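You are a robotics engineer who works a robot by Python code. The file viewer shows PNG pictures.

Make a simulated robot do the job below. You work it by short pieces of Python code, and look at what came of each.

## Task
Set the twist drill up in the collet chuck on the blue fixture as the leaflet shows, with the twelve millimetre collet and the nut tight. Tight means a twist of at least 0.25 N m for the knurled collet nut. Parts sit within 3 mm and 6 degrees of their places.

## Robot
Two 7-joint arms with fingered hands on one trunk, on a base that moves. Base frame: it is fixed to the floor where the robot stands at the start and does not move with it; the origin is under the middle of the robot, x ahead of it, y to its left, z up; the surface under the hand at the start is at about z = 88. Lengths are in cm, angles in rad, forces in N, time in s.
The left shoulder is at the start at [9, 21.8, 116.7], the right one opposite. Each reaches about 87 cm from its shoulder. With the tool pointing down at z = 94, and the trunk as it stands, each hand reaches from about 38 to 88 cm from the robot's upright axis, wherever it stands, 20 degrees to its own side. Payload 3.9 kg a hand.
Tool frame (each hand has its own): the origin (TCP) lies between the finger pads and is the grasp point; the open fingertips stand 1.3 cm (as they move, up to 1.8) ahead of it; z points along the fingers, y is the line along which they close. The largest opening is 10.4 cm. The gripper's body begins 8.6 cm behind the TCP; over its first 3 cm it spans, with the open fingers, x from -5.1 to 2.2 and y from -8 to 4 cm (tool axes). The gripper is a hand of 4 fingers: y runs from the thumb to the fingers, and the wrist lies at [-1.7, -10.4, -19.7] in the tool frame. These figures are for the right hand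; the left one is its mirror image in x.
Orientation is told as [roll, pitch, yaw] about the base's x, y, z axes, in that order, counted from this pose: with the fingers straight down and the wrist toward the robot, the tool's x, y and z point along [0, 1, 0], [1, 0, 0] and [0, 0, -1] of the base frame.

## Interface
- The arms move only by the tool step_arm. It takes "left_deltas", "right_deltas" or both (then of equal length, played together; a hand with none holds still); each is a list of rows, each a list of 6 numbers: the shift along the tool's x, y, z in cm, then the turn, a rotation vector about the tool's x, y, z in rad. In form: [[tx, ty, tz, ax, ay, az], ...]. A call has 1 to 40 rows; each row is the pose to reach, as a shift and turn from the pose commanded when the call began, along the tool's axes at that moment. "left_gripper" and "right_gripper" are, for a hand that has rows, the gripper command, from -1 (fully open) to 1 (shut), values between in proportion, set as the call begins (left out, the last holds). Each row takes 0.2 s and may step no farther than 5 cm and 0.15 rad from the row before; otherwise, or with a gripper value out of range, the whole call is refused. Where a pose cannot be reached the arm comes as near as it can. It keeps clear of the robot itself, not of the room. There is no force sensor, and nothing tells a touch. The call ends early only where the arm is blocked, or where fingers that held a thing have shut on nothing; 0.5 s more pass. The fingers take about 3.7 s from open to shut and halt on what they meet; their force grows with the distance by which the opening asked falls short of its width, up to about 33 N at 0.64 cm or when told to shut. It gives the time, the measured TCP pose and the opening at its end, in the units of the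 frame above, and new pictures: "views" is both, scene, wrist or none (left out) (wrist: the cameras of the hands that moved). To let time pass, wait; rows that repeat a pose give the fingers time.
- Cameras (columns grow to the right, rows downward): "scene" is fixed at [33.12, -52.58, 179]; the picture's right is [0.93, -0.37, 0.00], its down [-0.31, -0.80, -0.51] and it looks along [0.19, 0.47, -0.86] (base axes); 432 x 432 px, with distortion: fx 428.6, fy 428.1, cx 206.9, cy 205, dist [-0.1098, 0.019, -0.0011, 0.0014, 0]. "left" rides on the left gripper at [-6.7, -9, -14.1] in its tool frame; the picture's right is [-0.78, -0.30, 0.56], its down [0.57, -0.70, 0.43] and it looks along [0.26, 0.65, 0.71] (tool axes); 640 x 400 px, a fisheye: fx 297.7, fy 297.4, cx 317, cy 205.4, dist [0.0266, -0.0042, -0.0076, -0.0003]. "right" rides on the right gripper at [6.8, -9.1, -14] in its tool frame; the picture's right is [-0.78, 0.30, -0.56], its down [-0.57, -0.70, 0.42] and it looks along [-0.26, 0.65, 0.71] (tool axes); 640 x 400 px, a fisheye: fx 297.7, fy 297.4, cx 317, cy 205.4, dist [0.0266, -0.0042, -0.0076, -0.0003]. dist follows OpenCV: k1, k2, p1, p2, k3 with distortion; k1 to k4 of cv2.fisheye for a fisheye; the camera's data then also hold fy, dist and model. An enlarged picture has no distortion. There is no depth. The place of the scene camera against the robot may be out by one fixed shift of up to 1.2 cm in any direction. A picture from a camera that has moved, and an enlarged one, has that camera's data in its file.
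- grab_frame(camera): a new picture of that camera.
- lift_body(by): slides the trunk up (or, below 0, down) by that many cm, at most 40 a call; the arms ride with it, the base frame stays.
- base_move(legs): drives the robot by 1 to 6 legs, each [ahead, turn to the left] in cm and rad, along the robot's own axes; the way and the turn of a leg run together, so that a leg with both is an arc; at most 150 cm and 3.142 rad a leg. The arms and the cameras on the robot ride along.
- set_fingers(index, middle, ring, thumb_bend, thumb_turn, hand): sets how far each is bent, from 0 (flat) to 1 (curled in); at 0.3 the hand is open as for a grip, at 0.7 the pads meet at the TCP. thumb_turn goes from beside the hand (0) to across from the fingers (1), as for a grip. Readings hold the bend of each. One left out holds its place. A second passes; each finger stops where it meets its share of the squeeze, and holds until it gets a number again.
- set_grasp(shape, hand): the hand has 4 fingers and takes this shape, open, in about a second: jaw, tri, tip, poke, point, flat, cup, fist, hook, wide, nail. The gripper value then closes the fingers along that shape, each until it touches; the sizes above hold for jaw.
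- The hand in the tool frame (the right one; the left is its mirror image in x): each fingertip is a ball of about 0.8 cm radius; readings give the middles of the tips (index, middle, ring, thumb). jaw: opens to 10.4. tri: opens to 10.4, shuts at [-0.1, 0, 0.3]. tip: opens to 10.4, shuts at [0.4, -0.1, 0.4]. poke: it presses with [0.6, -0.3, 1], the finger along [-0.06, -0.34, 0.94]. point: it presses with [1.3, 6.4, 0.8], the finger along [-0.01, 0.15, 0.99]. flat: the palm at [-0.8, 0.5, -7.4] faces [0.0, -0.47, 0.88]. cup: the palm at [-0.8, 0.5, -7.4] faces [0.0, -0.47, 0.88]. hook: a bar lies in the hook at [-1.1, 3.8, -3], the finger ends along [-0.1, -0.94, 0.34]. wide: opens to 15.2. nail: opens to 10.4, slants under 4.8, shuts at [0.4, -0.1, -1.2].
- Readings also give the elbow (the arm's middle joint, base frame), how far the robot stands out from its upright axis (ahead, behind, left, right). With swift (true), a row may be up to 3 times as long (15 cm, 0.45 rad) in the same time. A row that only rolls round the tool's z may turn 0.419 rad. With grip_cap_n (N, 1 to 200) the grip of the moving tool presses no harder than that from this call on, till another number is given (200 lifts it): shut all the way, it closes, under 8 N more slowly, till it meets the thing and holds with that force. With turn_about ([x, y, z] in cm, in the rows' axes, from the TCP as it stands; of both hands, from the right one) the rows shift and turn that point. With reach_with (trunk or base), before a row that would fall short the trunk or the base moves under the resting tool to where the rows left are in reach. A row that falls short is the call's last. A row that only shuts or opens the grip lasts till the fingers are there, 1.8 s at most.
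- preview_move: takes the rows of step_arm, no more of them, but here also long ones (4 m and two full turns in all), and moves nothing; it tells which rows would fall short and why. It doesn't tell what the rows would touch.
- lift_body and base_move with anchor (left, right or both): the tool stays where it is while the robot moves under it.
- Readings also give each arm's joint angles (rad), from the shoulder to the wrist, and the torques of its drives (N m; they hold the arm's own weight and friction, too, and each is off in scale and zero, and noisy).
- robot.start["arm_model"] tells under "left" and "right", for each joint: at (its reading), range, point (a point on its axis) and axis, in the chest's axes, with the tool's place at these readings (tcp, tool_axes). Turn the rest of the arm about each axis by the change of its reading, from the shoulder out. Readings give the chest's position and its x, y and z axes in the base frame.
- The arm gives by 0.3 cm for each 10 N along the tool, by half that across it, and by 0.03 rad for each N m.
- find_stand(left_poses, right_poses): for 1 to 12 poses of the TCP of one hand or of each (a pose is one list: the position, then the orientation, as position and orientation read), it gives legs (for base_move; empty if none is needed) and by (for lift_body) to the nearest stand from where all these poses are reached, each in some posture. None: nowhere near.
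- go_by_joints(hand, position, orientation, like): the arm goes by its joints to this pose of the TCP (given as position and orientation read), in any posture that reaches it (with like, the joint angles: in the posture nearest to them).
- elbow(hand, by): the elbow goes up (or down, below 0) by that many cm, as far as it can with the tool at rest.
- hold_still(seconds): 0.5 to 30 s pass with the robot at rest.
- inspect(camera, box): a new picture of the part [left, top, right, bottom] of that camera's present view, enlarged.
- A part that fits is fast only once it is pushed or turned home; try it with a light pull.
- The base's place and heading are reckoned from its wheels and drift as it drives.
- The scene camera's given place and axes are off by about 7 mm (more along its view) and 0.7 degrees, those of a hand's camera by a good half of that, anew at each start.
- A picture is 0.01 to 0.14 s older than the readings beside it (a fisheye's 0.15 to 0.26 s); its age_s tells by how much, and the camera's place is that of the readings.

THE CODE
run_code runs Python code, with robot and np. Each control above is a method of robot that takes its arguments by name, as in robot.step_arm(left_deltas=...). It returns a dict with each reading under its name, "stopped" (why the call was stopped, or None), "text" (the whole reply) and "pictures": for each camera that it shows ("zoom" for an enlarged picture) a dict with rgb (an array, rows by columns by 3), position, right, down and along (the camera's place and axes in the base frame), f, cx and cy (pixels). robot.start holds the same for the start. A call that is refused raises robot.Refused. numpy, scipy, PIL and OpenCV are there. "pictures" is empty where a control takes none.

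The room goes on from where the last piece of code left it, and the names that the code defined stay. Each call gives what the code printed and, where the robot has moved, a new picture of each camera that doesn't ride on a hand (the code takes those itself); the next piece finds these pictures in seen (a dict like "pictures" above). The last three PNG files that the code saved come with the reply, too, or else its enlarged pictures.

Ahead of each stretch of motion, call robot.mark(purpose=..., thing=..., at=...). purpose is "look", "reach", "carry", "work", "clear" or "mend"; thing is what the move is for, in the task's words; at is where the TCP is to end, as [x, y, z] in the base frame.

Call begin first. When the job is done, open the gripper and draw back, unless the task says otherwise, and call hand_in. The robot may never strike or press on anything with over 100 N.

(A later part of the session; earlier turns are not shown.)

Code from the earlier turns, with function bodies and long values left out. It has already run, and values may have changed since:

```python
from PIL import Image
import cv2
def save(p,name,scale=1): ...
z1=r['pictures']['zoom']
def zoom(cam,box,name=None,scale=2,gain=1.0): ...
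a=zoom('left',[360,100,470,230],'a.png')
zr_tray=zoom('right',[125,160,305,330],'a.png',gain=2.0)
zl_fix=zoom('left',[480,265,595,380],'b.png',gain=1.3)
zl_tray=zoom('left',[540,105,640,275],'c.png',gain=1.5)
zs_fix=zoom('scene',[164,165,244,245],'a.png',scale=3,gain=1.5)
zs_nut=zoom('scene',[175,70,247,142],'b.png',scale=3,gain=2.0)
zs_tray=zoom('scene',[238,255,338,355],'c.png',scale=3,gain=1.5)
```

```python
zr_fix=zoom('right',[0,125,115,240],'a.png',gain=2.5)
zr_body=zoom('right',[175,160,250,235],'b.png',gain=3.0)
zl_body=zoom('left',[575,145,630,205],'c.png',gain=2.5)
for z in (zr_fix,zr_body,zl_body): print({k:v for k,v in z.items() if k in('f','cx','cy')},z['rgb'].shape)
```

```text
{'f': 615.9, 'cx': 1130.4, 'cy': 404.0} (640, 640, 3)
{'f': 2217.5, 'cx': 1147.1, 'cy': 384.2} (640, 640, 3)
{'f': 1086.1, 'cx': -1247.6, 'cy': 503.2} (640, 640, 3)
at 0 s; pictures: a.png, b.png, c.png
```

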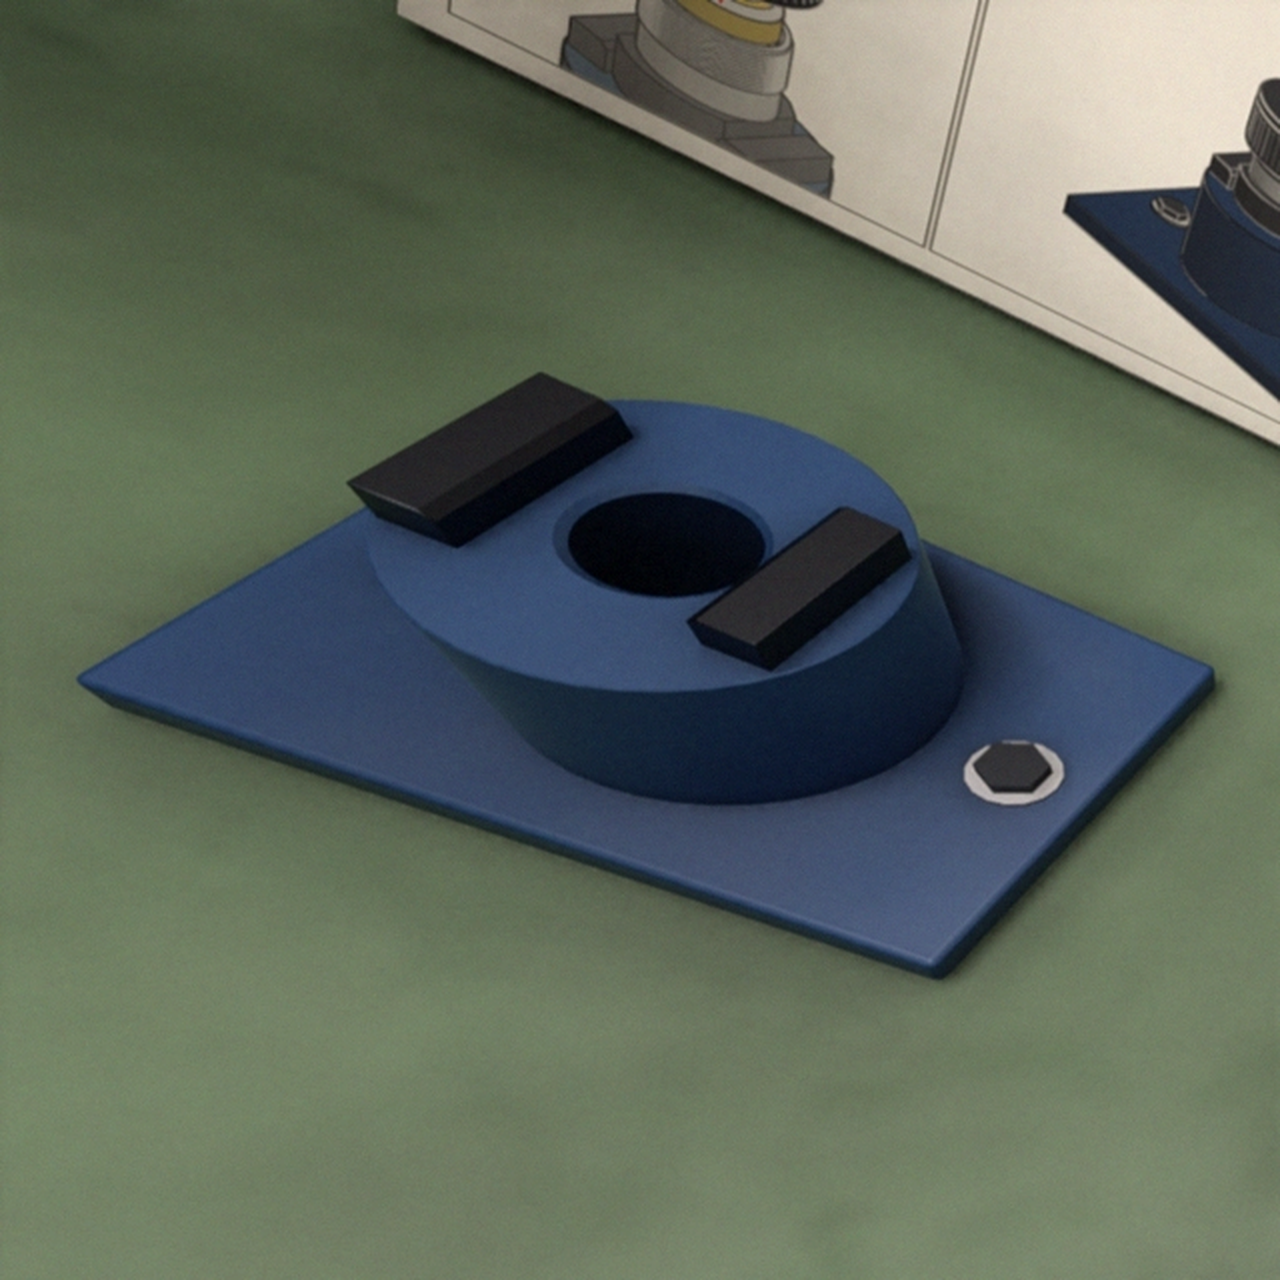

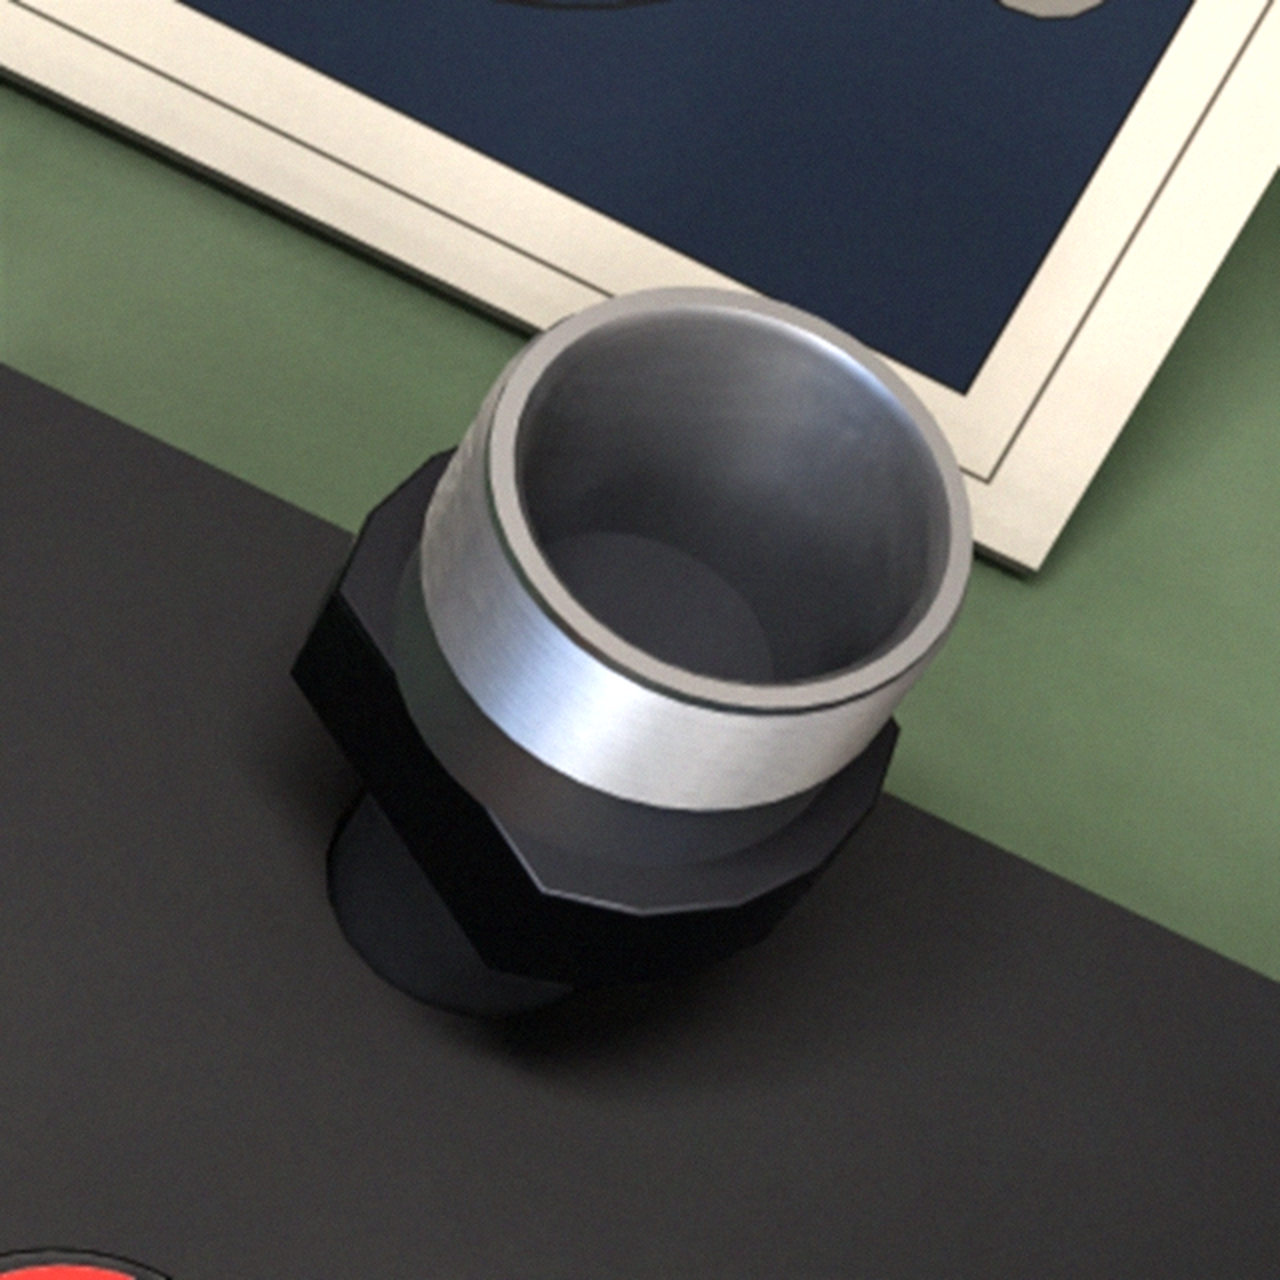

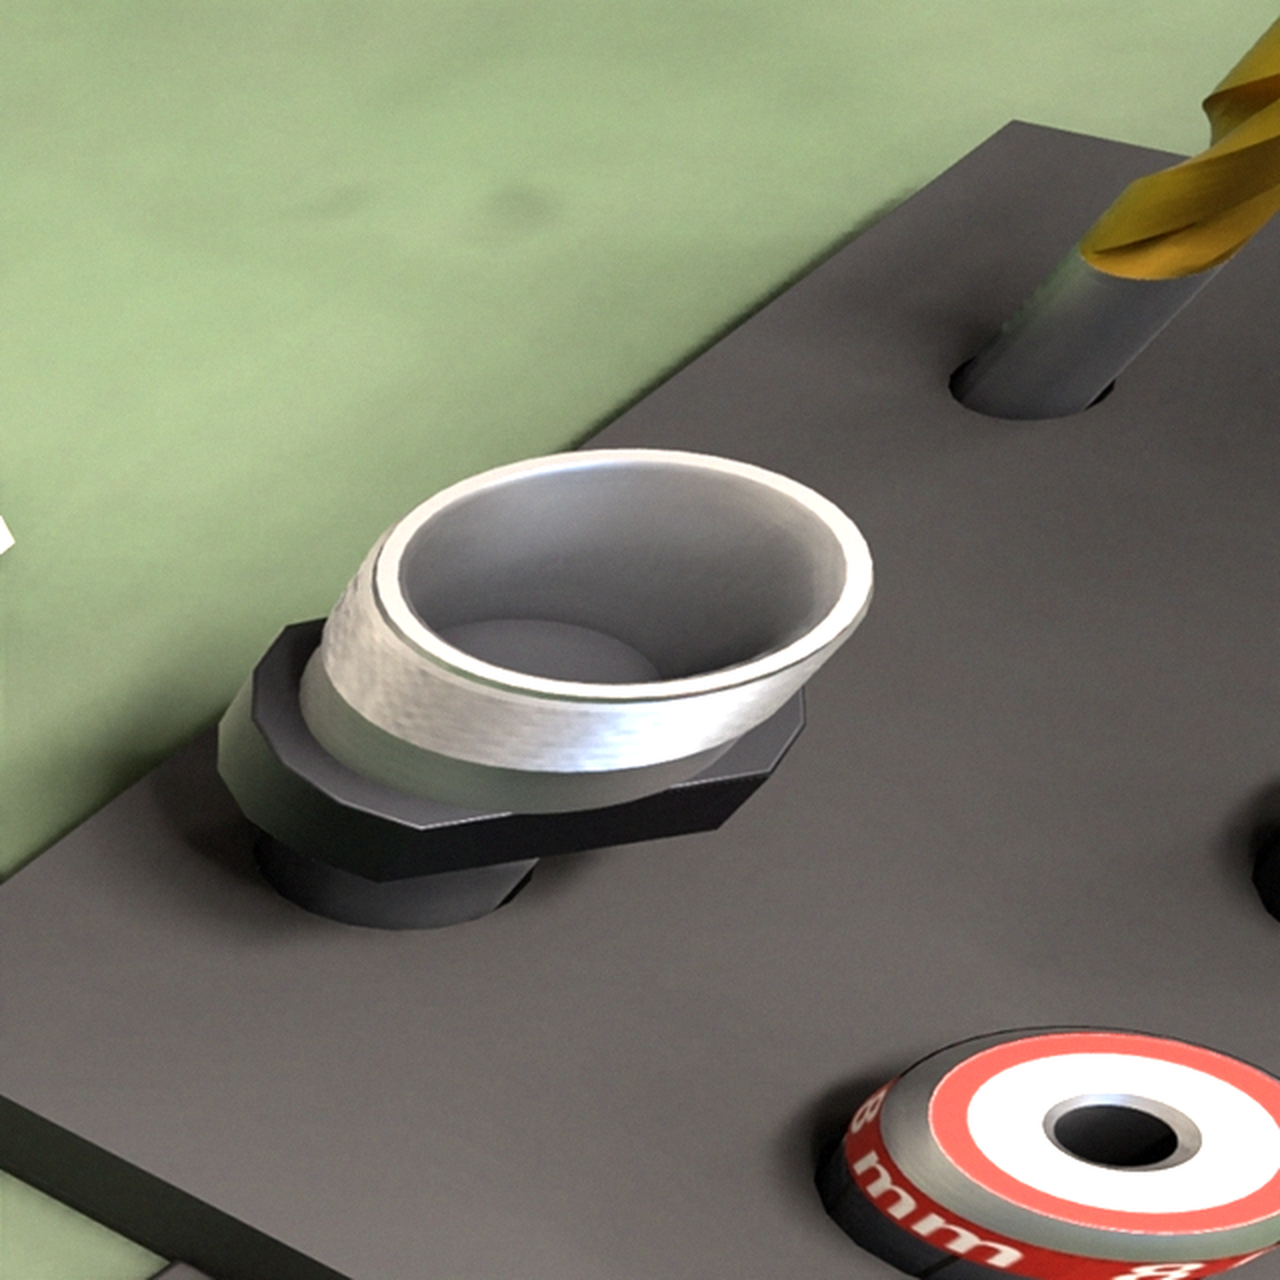

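```python
from scipy.spatial.transform import Rotation as Rot
from scipy.optimize import least_squares
np.set_printoptions(precision=3,suppress=True,linewidth=160)
for z,n in ((zs_fix,'scene'),(zs_nut,'scene'),(zs_tray,'scene'),(zr_fix,'right'),(zr_tray,'right'),(zr_body,'right'),(zl_fix,'left'),(zl_tray,'left'),(zl_body,'left')): z['cam']=n
CORR={'scene':np.zeros(6),'left':np.zeros(6),'right':np.zeros(6)}
def campose(z,corr=None):
    c=(corr or CORR)[z['cam']]
    R=np.array([z['right'],z['down'],z['along']]).T
    U,_,Vt=np.linalg.svd(R); R=U@Vt
    return np.array(z['position'])+R@c[:3], R@Rot.from_rotvec(c[3:]).as_matrix()
def proj(z,P,corr=None):
    p,R=campose(z,corr); q=(np.atleast_2d(P)-p)@R
    return np.c_[z['f']*q[:,0]/q[:,2]+z['cx'], z['f']*q[:,1]/q[:,2]+z['cy']]
def ray(z,uv,s=1,corr=None):
    p,R=campose(z,corr); u=(uv[0]+.5)/s-.5; v=(uv[1]+.5)/s-.5
    d=R@np.array([(u-z['cx'])/z['f'],(v-z['cy'])/z['f'],1]); return p,d/np.linalg.norm(d)
def onz(z,uv,h,s=1):
    p,d=ray(z,uv,s); return p+d*(h-p[2])/d[2]
def tri(rays):
    A=np.zeros((3,3));b=np.zeros(3)
    for p,d in rays:
        M=np.eye(3)-np.outer(d,d);A+=M;b+=M@p
    X=np.linalg.solve(A,b); return X,[np.linalg.norm(np.cross(X-p,d)) for p,d in rays]
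OBS=[]
def add(z,s,**k):
    for n,uv in k.items(): OBS.append((z,s,n,uv))
add(zs_fix,3,Aon=(480,343),Aof=(693,237),Abn=(521,434),Abf=(731,331),Bon=(686,646),Bof=(902,536),Bobn=(689,682),Bin=(651,597),Bif=(865,487),boltB=(875,920),pFL=(738,208),pNL=(193,475),pFR=(1209,872))
add(zr_fix,2,Aon=(348,484),Aof=(541,373),Abn=(458,547),Abf=(634,436),Bon=(756,645),Bof=(899,529),Bin=(697,622),Bif=(848,507),Bobn=(772,670),boltB=(1012,765),pNL=(79,679),pNR=(937,965),pFR=(1213,671))
add(zl_fix,2,Aof=(277,478),Aon=(435,629),Bof=(498,326),Bon=(681,469),Bif=(460,351),Bin=(640,495),boltB=(624,366),pFR=(463,184),pFL=(58,474),pNL=(403,848),pNR=(928,519),tabL=(802,53),tNL=(1240,195))
add(zr_tray,2,tFL=(461,192),tNL=(150,661),tNR=(1058,988),tFR=(1176,541),tabL=(253,410),tabR=(1132,778),yel=(1018,813),blu=(772,715),red=(496,605),tNRb=(1017,1003),leafR=(870,274))
add(zs_tray,3,tNR=(553,1078),tFR=(1158,698),tNRb=(533,1110),tabR=(885,976),yel=(603,799),blu=(394,492),leafR=(972,124))
add(zl_tray,2,tFL=(744,1075),blu=(1153,1025),leafR=(784,967))
add(zl_body,2,tFR=(1015,120),red=(1122,1131),fl1=(422,828),fl2=(770,772),fl1b=(380,881),fl2b=(717,828))
add(zr_body,2,fl1=(340,594),fl2=(543,890),fl1b=(291,670),fl2b=(487,966))
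def solve_pts():
    names=sorted({o[2] for o in OBS}); out={}
    for n in names:
        rs=[ray(z,uv,s) for z,s,m,uv in OBS if m==n]
        if len(rs)>1: out[n]=tri(rs)
    return out
P0=solve_pts()
for n,(X,e) in P0.items(): print(n,X,np.round(e,2))
def BA():
    P=solve_pts(); names=list(P); cams=list(CORR)
    x0=np.r_[np.concatenate([CORR[c] for c in cams]),np.concatenate([P[n][0] for n in names])]
    sig={'scene':[.8,.8,1.1,.008,.008,.008],'left':[.25,.25,.3,.0045,.0045,.0045],'right':[.25,.25,.3,.0045,.0045,.0045]}
    def f(x):
        corr={c:x[6*i:6*i+6] for i,c in enumerate(cams)}; X=dict(zip(names,x[18:].reshape(-1,3))); res=[]
        for z,s,n,uv in OBS:
            if n not in X: continue
            p,d=ray(z,uv,s,corr); res+=list(np.cross(X[n]-p,d)/0.04)
        for c in cams: res+=list(corr[c]/sig[c])
        for g in (['tFL','tNL','tNR','tFR'],['pFL','pNL','pNR','pFR'],['yel','blu','red'],['tabL','tabR'],['Aon','Aof','Bon','Bof']):
            zz=np.array([X[n][2] for n in g]); res+=list((zz-zz.mean())/0.02)
        return np.array(res)
    s=least_squares(f,x0,loss='soft_l1')
    for i,c in enumerate(cams): CORR[c]=s.x[6*i:6*i+6]
    return s
s=BA(); print(CORR)
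P1=solve_pts()
for n,(X,e) in P1.items(): print(n,X,np.round(e,2))
```

```text
Abf [55.322  4.145 86.692] [0.72 0.72]
Abn [50.626  1.648 89.564] [0.85 0.85]
Aof [52.715  0.065 95.574] [0.96 0.82 0.15]
Aon [49.206 -0.546 95.653] [0.94 0.82 0.12]
Bif [53.497 -4.804 95.506] [0.9  0.77 0.17]
Bin [49.989 -5.421 95.592] [0.9  0.78 0.14]
Bobn [56.735  8.272 67.962] [0.3 0.3]
Bof [53.64  -5.753 95.558] [0.93 0.79 0.19]
Bon [50.139 -6.35  95.61 ] [0.92 0.78 0.15]
blu [ 55.231 -29.721  92.24 ] [0.74 0.81 0.28]
boltB [52.247 -8.425 89.694] [0.96 0.79 0.2 ]
fl1 [ 59.849 -21.4    94.867] [0.3 0.3]
fl1b [ 59.811 -21.342  93.448] [0.29 0.29]
fl2 [ 58.56  -24.043  94.897] [0.28 0.28]
fl2b [ 58.503 -24.023  93.448] [0.3 0.3]
leafR [ 69.166 -26.188  87.864] [0.67 0.84 0.46]
pFL [55.481  4.131 89.346] [0.57 0.57]
pFR [57.342 -9.102 88.779] [0.98 0.79 0.27]
pNL [45.516  2.634 89.525] [0.97 0.84 0.15]
pNR [ 47.231 -10.588  89.151] [0.27 0.27]
red [ 53.738 -23.596  92.621] [0.31 0.31]
tFL [ 62.454 -17.185  90.37 ] [0.28 0.28]
tFR [ 66.318 -37.126  89.734] [0.67 0.8  0.42]
tNL [ 50.291 -19.164  90.498] [0.3 0.3]
tNR [ 54.446 -39.045  88.649] [0.65 0.65]
tNRb [ 54.445 -39.033  86.302] [0.67 0.67]
tabL [ 56.164 -16.986  88.752] [0.31 0.31]
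tabR [ 61.102 -39.318  86.451] [0.58 0.58]
yel [ 56.844 -35.627  90.525] [0.61 0.61]
{'scene': array([-0.298,  0.057,  0.034, -0.002, -0.009, -0.   ]), 'left': array([ 0.03 ,  0.224, -0.185,  0.002, -0.006,  0.001]), 'right': array([ 0.125, -0.159,  0.304, -0.001,  0.005, -0.   ])}
Abf [52.63  -0.943 94.294] [0. 0.]
Abn [49.204 -1.317 94.017] [0.01 0.01]
Aof [52.493  0.253 95.172] [0.01 0.02 0.01]
Aon [48.977 -0.319 95.157] [0.02 0.02 0.01]
Bif [53.259 -4.681 95.209] [0.03 0.02 0.01]
Bin [49.755 -5.267 95.198] [0.02 0.01 0.01]
Bobn [50.001 -6.045 93.917] [0. 0.]
Bof [53.399 -5.638 95.276] [0.02 0.02 0.  ]
Bon [49.904 -6.206 95.233] [0. 0. 0.]
blu [ 54.932 -29.62   92.247] [0.04 0.02 0.06]
boltB [52.017 -8.293 89.315] [0.01 0.01 0.01]
fl1 [ 60.098 -21.52   94.539] [0.01 0.01]
fl1b [ 60.074 -21.465  93.09 ] [0. 0.]
fl2 [ 58.792 -24.17   94.584] [0.01 0.01]
fl2b [ 58.749 -24.155  93.102] [0.01 0.01]
leafR [ 68.703 -26.064  88.11 ] [0.04 0.02 0.03]
pFL [54.913  4.58  88.679] [0.03 0.03]
pFR [57.089 -9.008 88.562] [0.02 0.02 0.02]
pNL [45.263  3.007 88.722] [0.01 0.02 0.01]
pNR [ 47.446 -10.575  88.614] [0.05 0.05]
red [ 53.966 -23.714  92.226] [0.01 0.01]
tFL [ 62.784 -17.29   89.918] [0.02 0.02]
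tFR [ 65.879 -36.921  89.971] [0.03 0.02 0.02]
tNL [ 50.516 -19.242  90.016] [0.01 0.01]
tNR [ 53.658 -38.87   90.039] [0. 0.]
tNRb [ 53.651 -38.868  87.757] [0. 0.]
tabL [ 56.451 -17.067  88.25 ] [0. 0.]
tabR [ 59.977 -39.101  88.261] [0.01 0.01]
yel [ 55.86  -35.515  92.225] [0. 0.]
at 0 s; pictures: none, as the robot has not moved
```

```python
from scipy.ndimage import map_coordinates, gaussian_filter
def circ(c,r,n=72,a0=0,a1=2*np.pi,R=None):
    a=np.linspace(a0,a1,n,endpoint=False); L=np.c_[r*np.cos(a),r*np.sin(a),0*a]
    if R is not None: L=L@R.T
    return np.array(c)+L
def overlay(z,curves,name,scale=2,gain=1.5,pts=(),crop=None):
    im=np.clip(z['rgb'].astype(float)*gain,0,255).astype('uint8')
    im=cv2.resize(im,None,fx=scale,fy=scale,interpolation=cv2.INTER_CUBIC)
    cols=[(255,0,0),(0,255,0),(0,255,255),(255,0,255),(255,255,0),(255,128,0)]
    for i,C in enumerate(curves):
        for u,v in (proj(z,C)+.5)*scale-.5:
            if abs(u)<1e4 and abs(v)<1e4: cv2.circle(im,(int(round(u)),int(round(v))),1,cols[i%6],-1)
    for P in pts:
        u,v=(proj(z,P)[0]+.5)*scale-.5; cv2.drawMarker(im,(int(u),int(v)),(255,0,0),cv2.MARKER_CROSS,14,1)
    if crop: im=im[crop[1]:crop[3],crop[0]:crop[2]]
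    if name: Image.fromarray(im).save(name)
    return im
def fitcirc_pts(obs,x0,fixz=None,fixxy=None):
    # obs: list of (z,s,[uv...]); horizontal circle
    def un(x):
        x=x.copy()
        if fixz is not None: x[2]=fixz
        if fixxy is not None: x[:2]=fixxy
        return x
    def f(x):
        x=un(x); return [np.linalg.norm(onz(z,uv,x[2],s)[:2]-x[:2])-x[3] for z,s,L in obs for uv in L]
    r=least_squares(f,np.array(x0,float),loss='soft_l1',f_scale=0.02); return un(r.x),np.std(r.fun)
print('body top outer',fitcirc_pts([(zr_body,2,[(690,287),(490,470),(780,706),(972,540),(545,332),(900,372),(590,640),(920,655)]),(zl_body,2,[(377,580),(630,449),(873,570),(610,698),(450,488),(800,487),(460,667),(790,662)])],[61,-23.5,97,2]))
print('body top inner',fitcirc_pts([(zr_body,2,[(700,304),(515,470),(770,686),(950,540)]),(zl_body,2,[(399,580),(630,461),(847,570),(610,684)])],[61,-23.5,97,2]))
print('thread bottom',fitcirc_pts([(zr_body,2,[(423,570),(460,680),(560,770),(700,810),(830,775)]),(zl_body,2,[(323,660),(380,727),(480,762),(590,771),(720,745)])],[61,-23.5,96,2]))
print('cone floor',fitcirc_pts([(zr_body,2,[(560,540),(620,533),(700,563),(760,625),(773,670)]),(zl_body,2,[(450,627),(520,619),(600,634),(655,668)])],[61,-23.5,94,1.2]))
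print('shank at tray',fitcirc_pts([(zr_body,2,[(327,870),(350,940),(420,1000),(490,1018),(570,990)]),(zl_body,2,[(254,850),(300,908),(400,929),(490,910),(537,865)])],[61,-23.5,90,1.3]))
print('fix hole',fitcirc_pts([(zs_fix,3,[(601,484),(690,408),(779,482),(680,557)]),(zr_fix,2,[(568,543),(665,492),(765,546),(670,596)])],[51,-3,94,1.3]))
print('fix hole cham',fitcirc_pts([(zs_fix,3,[(591,480),(690,394),(789,478)]),(zr_fix,2,[(553,540),(660,483),(774,542)]),(zl_fix,2,[(378,460),(435,410),(550,500),(495,548)])],[51,-3,94,1.3]))
print('fix top',fitcirc_pts([(zs_fix,3,[(444,490),(690,692),(936,480),(870,335),(520,635)]),(zr_fix,2,[(367,540),(660,401),(660,691),(850,452)]),(zl_fix,2,[(390,317),(694,540),(550,660),(264,420)])],[51,-3,94,3.5]))
print('drill hole',fitcirc_pts([(zl_body,2,[(949,384),(975,357),(1030,419),(1114,385),(1085,412)]),(zs_tray,3,[(845,577),(860,548),(890,617)])],[62,-33,90,.7],fixz=89.97))
print('drill tip',tri([ray(zs_tray,(990,404),3),ray(zl_tray,(1117,823),2),ray(zr_tray,(1178,433),2)]))
print('drill flute start',fitcirc_pts([(zl_body,2,[(1082,252),(1110,274),(1160,280),(1210,268)]),(zs_tray,3,[(884,520),(895,547),(920,557),(946,548)])],[62,-33,93,.6]))
print('nut bottom',fitcirc_pts([(zs_nut,3,[(470,750),(520,808),(620,836),(720,808),(770,750)])],[61,27,88,2.5],fixz=87.85))
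for h in (90.5,91,91.5): print('nut top',fitcirc_pts([(zs_nut,3,[(463,595),(620,481),(777,595),(620,711),(510,513),(730,513),(510,676),(730,676)])],[61,27,91,2.5],fixz=h),fitcirc_pts([(zs_nut,3,[(549,594),(620,540),(692,594),(620,647)])],[61,27,91,1],fixz=h))
print('yel top ring',fitcirc_pts([(zs_tray,3,[(520,797),(600,717),(686,800),(605,883)])],[56,-35.5,92.2,1.3],fixz=92.22))
```

```text
body top outer (array([ 61.037, -23.595,  97.575,   1.878]), np.float64(0.012392105814920616))
body top inner (array([ 61.032, -23.597,  97.584,   1.699]), np.float64(0.0068174232457421545))
thread bottom (array([ 61.033, -23.603,  95.86 ,   1.964]), np.float64(0.009296355258921788))
cone floor (array([ 61.035, -23.609,  94.541,   1.223]), np.float64(0.009156517064749783))
shank at tray (array([ 61.016, -23.587,  90.025,   1.324]), np.float64(0.023562772328912764))
fix hole (array([51.205, -2.949, 93.962,  1.284]), np.float64(0.009220777570252702))
fix hole cham (array([51.19 , -2.984, 94.131,  1.436]), np.float64(0.008788344104744958))
fix top (array([51.189, -2.998, 94.15 ,  3.571]), np.float64(0.01629609503855886))
drill hole (array([ 62.575, -33.448,  89.97 ,   0.659]), np.float64(0.016670844272545234))
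drill tip (array([ 62.594, -33.334,  98.614]), [np.float64(0.06251664869288648), np.float64(0.1012240524953633), np.float64(0.12189931861032739)])
drill flute start (array([ 62.575, -33.445,  92.941,   0.57 ]), np.float64(0.010112738621509491))
nut bottom (array([63.594, 27.033, 87.85 ,  2.5  ]), np.float64(0.005444485105986484))
nut top (array([63.647, 27.164, 90.5  ,  2.465]), np.float64(0.015506412213539569)) (array([63.662, 27.176, 90.5  ,  1.136]), np.float64(0.006494242424084294))
nut top (array([63.473, 26.714, 91.   ,  2.451]), np.float64(0.015417861609942815)) (array([63.488, 26.726, 91.   ,  1.13 ]), np.float64(0.006457527160614408))
nut top (array([63.299, 26.264, 91.5  ,  2.437]), np.float64(0.015329323171409413)) (array([63.313, 26.275, 91.5  ,  1.123]), np.float64(0.0064208120943258125))
yel top ring (array([ 55.864, -35.518,  92.22 ,   1.349]), np.float64(0.005228600483621901))
at 0 s; pictures: none, as the robot has not moved
```

```python
from scipy.interpolate import CubicSpline, PchipInterpolator
R0=np.array([[0,1,0],[1,0,0],[0,0,-1.]]).T
def Rof(o): return Rot.from_euler('xyz',o).as_matrix()@R0
def oof(R): return Rot.from_matrix(R@R0.T).as_euler('xyz')
D=np.deg2rad
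LAST=dict(robot.start)
CMD={h:[np.array(LAST[h+'_position'],float),np.array([0.,0,0])] for h in('left','right')}
def upd(r):
    for k,v in r.items():
        if k not in('pictures',): LAST[k]=v
    return r
def meas(h): return np.array(LAST[h+'_position']),Rof(LAST[h+'_orientation'])
def rows_of(h,poses,start=None):
    p0,o0=start or CMD[h]; Rs=Rof(o0)
    return [list(map(float,np.r_[Rs.T@(np.array(q[:3])-p0),Rot.from_matrix(Rs.T@Rof(q[3:6])).as_rotvec()])) for q in poses]
def path(h,wps,v=3.0,w=0.11,blend=2.5,nmin=3,start=None):
    # polyline with rounded corners, eased in time. wps: [x,y,z,roll,pitch,yaw]
    p0,o0=start or CMD[h]
    W=np.array([np.r_[p0,o0]]+[np.array(q,float) for q in wps]); k=v/w
    met=lambda d: np.maximum(np.linalg.norm(d[...,:3],axis=-1),k*np.linalg.norm(d[...,3:],axis=-1))
    pts=[W[0]]
    for i in range(1,len(W)-1):
        a,b,c=W[i-1],W[i],W[i+1]; bl=blend[i-1] if hasattr(blend,'__len__') else blend
        la,lc=max(met(b-a),1e-6),max(met(c-b),1e-6)
        A=b+(a-b)*min(bl/la,.5 if i>1 else .9); C=b+(c-b)*min(bl/lc,.5 if i<len(W)-2 else .9)
        for t in np.linspace(0,1,12): pts.append((1-t)**2*A+2*t*(1-t)*b+t*t*C)
    pts.append(W[-1]); pts=np.array(pts)
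    s=np.r_[0,np.cumsum(met(np.diff(pts,axis=0))+1e-9)]; L=s[-1]
    n=nmin
    while True:
        wt=np.minimum(1,np.minimum((np.arange(n)+.7)/3,(n-np.arange(n)-.3)/3))
        if L*wt.max()/wt.sum()<=v: break
        n+=1
    ss=L*np.cumsum(wt)/wt.sum()
    return np.array([np.interp(ss,s,pts[:,j]) for j in range(6)]).T
def show(h):
    print(h,'pos',LAST[h+'_position'],'ori',LAST[h+'_orientation'],'cmd',CMD[h][0],CMD[h][1],'w',LAST[h+'_width'],'t',LAST['time_s'])
    print('  tips',LAST[h+'_fingertips'],'bend',LAST[h+'_bend']); print('  q',LAST[h+'_joint angles'],'tau',LAST[h+'_joint torques'],'elbow',LAST[h+'_elbow'],'chest',LAST['chest position'])
def play(P,grip={},quiet=False,**kw):
    n=max(len(p) for p in P.values()); a={}
    for h,p in P.items():
        p=list(p)+[p[-1]]*(n-len(p)); a[h+'_deltas']=rows_of(h,p)
        if h in grip: a[h+'_gripper']=float(grip[h])
    r=upd(robot.step_arm(**a,**kw))
    for h,p in P.items(): CMD[h]=[np.array(p[-1][:3],float),np.array(p[-1][3:6],float)]
    if r['stopped']: print('STOPPED',r['stopped'],r['text'])
    if not quiet:
        for h in P: show(h)
    return r
def go(h,wps,g=None,v=3.0,w=0.11,blend=2.5,nmin=3,**kw):
    return play({h:path(h,wps,v,w,blend,nmin)},{} if g is None else {h:g},**kw)
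def here(h): return np.r_[CMD[h][0],CMD[h][1]]
def gw(w): return 1-2*w/10.4
def prev(h,poses): return robot.preview_move(**{h+'_deltas':rows_of(h,poses)})['text']
FIX=np.array([51.19,-2.985]); BODY=np.array([61.035,-23.6])
for y in (54.5,70):
    print(y,prev('right',[[*BODY,103,0,0,D(y)],[*BODY,97.3,0,0,D(y)],[*BODY,106,0,0,D(y)],[*FIX,106,0,0,D(y-54.5)],[*FIX,98.3,0,0,D(y-54.5)]]))
print(tri([ray(z1|{'cam':'scene'},(388,248)),ray(zl_tray,(597,620),2)]))
r=robot.preview_move(left_deltas=rows_of('left',[[63.6,27,100,0,0,0],[63.6,27,90,0,0,0]])); print(r)
```

```text
54.5 every row is in reach
right fingertips at the last pose, as now bent (base frame): [[57.0, -1.7, 97.9], [57.1, -4.0, 97.8], [57.0, -6.4, 98.2], [45.1, -2.9, 98.1]]
70 every row is in reach
right fingertips at the last pose, as now bent (base frame): [[56.5, -0.2, 97.9], [57.2, -2.3, 97.8], [57.8, -4.7, 98.2], [45.3, -4.5, 98.1]]
(array([ 83.357, -23.345, 113.94 ]), [np.float64(0.07681115950063447), np.float64(0.07681115950064904)])
{'stopped': None, 'text': 'every row is in reach\nleft fingertips at the last pose, as now bent (base frame): [[69.4, 25.9, 89.7], [69.5, 28.2, 89.6], [69.5, 30.6, 90.0], [57.5, 27.1, 89.9]]', 'every row is in reach': '', 'left fingertips at the last pose, as now bent (base frame)': [[69.4, 25.9, 89.7], [69.5, 28.2, 89.6], [69.5, 30.6, 90.0], [57.5, 27.1, 89.9]], 'pictures': {}}
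at 0 s; pictures: scene
```

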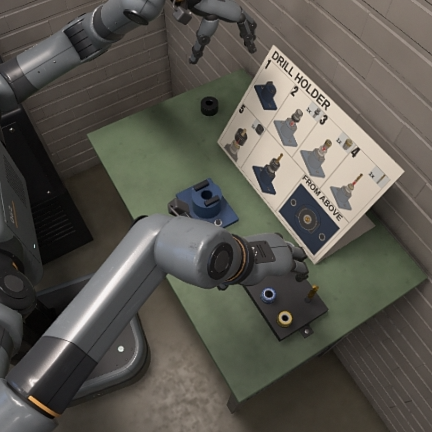

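```python
robot.mark(purpose='reach',thing='collet chuck body',at=[61.0,-23.6,97.4])
upd(robot.set_grasp(shape='tri',hand='right')); show('right')
YB=D(54.5)
r=go('right',[[*BODY,106,0,0,YB],[*BODY,101.5,0,0,YB]],g=gw(6.4),blend=4)
pr=robot.grab_frame(camera='right')['pictures']['right']; save(pr,'r.png',1.5)
pl=robot.grab_frame(camera='left')['pictures']['left']; save(pl,'l.png',1.5)
print({k:v for k,v in pr.items() if k!='rgb'})
```

```text
right pos [49.25, -31.76, 114.79] ori [0.001, 0.001, 0.0] cmd [ 49.25 -31.76 114.78] [0. 0. 0.] w 10.39 t 0.9
  tips [[1.23, 5.9, 0.3], [-1.11, 6.03, 0.44], [-3.0, -0.69, -5.14], [0.0, -5.98, 0.09]] bend [0.3, 0.3, 0.93, 0.3, 0.98]
  q [0.628, 2.149, -0.253, 2.265, 1.826, -1.033, 0.742] tau [7.58, 9.76, 8.37, -6.96, -1.28, 0.68, 0.09] elbow [6.04, -46.85, 130.77] chest [0.03, 0.07, 115.12]
right pos [60.85, -23.69, 101.37] ori [0.001, 0.003, 0.946] cmd [ 61.035 -23.6   101.5  ] [0.    0.    0.951] w 6.39 t 4.0
  tips [[0.95, 3.88, 0.47], [-1.08, 3.97, 0.45], [-3.05, -0.71, -5.41], [-0.04, -4.1, 0.3]] bend [0.46, 0.45, 0.95, 0.46, 0.99]
  q [0.833, 1.175, -0.492, 1.773, 1.621, -1.29, -0.286] tau [15.94, 9.4, 10.27, 0.97, -0.6, 1.02, 0.08] elbow [25.01, -45.77, 111.16] chest [0.04, 0.08, 115.12]
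{'position': array([ 50.04, -27.  , 115.3 ]), 'right': array([ 0.803, -0.211,  0.557]), 'down': array([ 0.055, -0.905, -0.423]), 'along': array([ 0.593,  0.37 , -0.715]), 'f': 297.7, 'cx': 317.0, 'cy': 205.4, 'fy': 297.4, 'dist': array([ 0.027, -0.004, -0.008, -0.   ]), 'model': 'fisheye', 'age_s': 0.222}
at 4 s; pictures: scene, r.png, l.png
```

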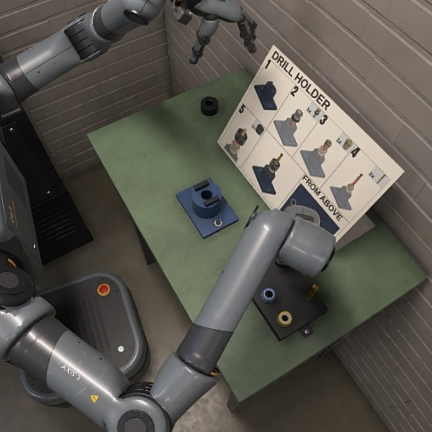

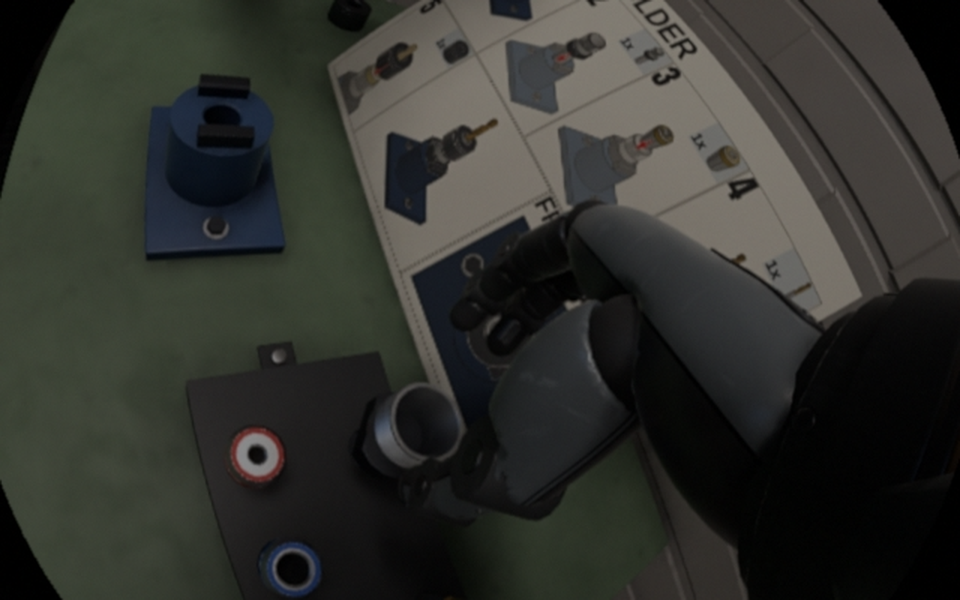

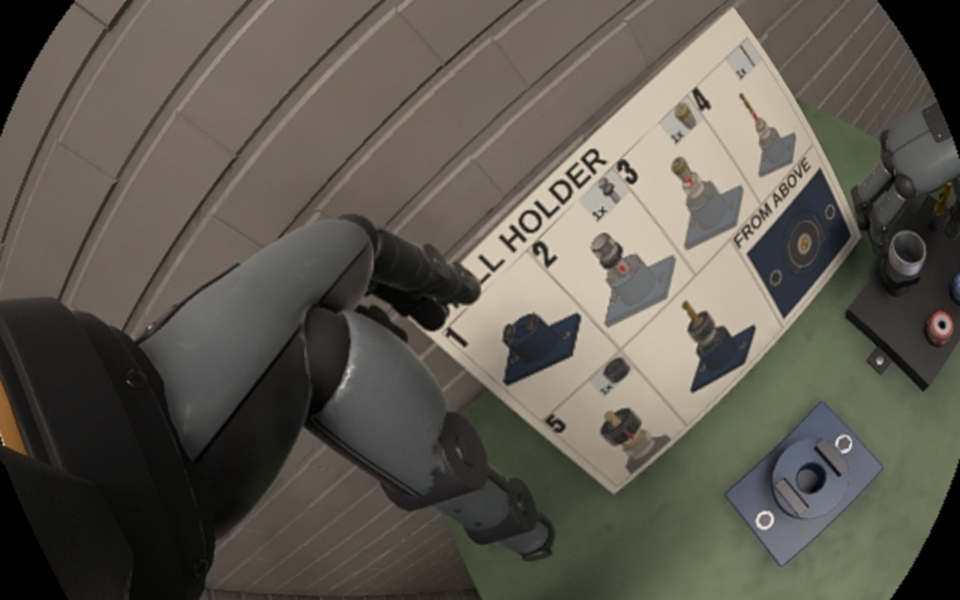

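```python
def rawproj(p,P):
    R=np.array([p['right'],p['down'],p['along']]).T; q=(np.atleast_2d(P)-p['position'])@R
    K=np.array([[p['f'],0,p['cx']],[0,p.get('fy',p['f']),p['cy']],[0,0,1.]])
    if p.get('model')=='fisheye': return cv2.fisheye.projectPoints(q.reshape(-1,1,3),np.zeros(3),np.zeros(3),K,np.array(p['dist'],float))[0].reshape(-1,2)
    return cv2.projectPoints(q,np.zeros(3),np.zeros(3),K,np.array(p['dist'],float))[0].reshape(-1,2)
def look(cam,P,rad,name=None,gain=None,scale=None):
    p=robot.grab_frame(camera=cam)['pictures'][cam]; P=np.array(P,float)
    u=rawproj(p,P)[0]; h=max(12,p['f']*rad/np.linalg.norm(P-p['position'])); H,W=p['rgb'].shape[:2]
    box=[max(0,u[0]-h),max(0,u[1]-h),min(W,u[0]+h),min(H,u[1]+h)]
    z=zoom(cam,box,name,scale or (3 if cam=='scene' else 2),gain or {'scene':1.5,'left':1.5,'right':2.5}[cam]); z['cam']=cam
    if cam!='scene': z['tool']=meas(cam)
    z['t']=LAST['time_s']
    return z
z2_fix=look('right',[*FIX-[0,2],92],8,'a.png')
z2_body=look('right',[*BODY,95.5],4,'b.png')
z2_tray=look('right',[55,-23,91],9,'c.png')
for z in (z2_fix,z2_body,z2_tray):
    print({n:np.round((proj(z,X)[0]+.5)*2-.5).tolist() for n,(X,e) in P1.items() if np.all(abs(proj(z,X)[0]-320)<320)})
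```

```text
{'Abf': [905.0, 552.0], 'Abn': [670.0, 503.0], 'Aof': [903.0, 464.0], 'Aon': [658.0, 398.0], 'Bif': [953.0, 674.0], 'Bin': [698.0, 627.0], 'Bobn': [712.0, 729.0], 'Bof': [963.0, 715.0], 'Bon': [707.0, 672.0], 'boltB': [829.0, 1030.0], 'pFL': [985.0, 620.0], 'pFR': [1109.0, 1123.0], 'pNL': [423.0, 497.0], 'pNR': [494.0, 1117.0]}
{'fl1': [408.0, 370.0], 'fl1b': [322.0, 419.0], 'fl2': [275.0, 790.0], 'fl2b': [185.0, 831.0], 'leafR': [1048.0, 978.0], 'tFL': [414.0, 30.0]}
{'blu': [847.0, 895.0], 'fl1': [1131.0, 351.0], 'fl1b': [1102.0, 368.0], 'fl2': [1086.0, 493.0], 'fl2b': [1056.0, 507.0], 'red': [776.0, 530.0], 'tFL': [1133.0, 236.0], 'tNL': [547.0, 333.0], 'tabL': [858.0, 253.0]}
at 4 s; pictures: a.png, b.png, c.png
```

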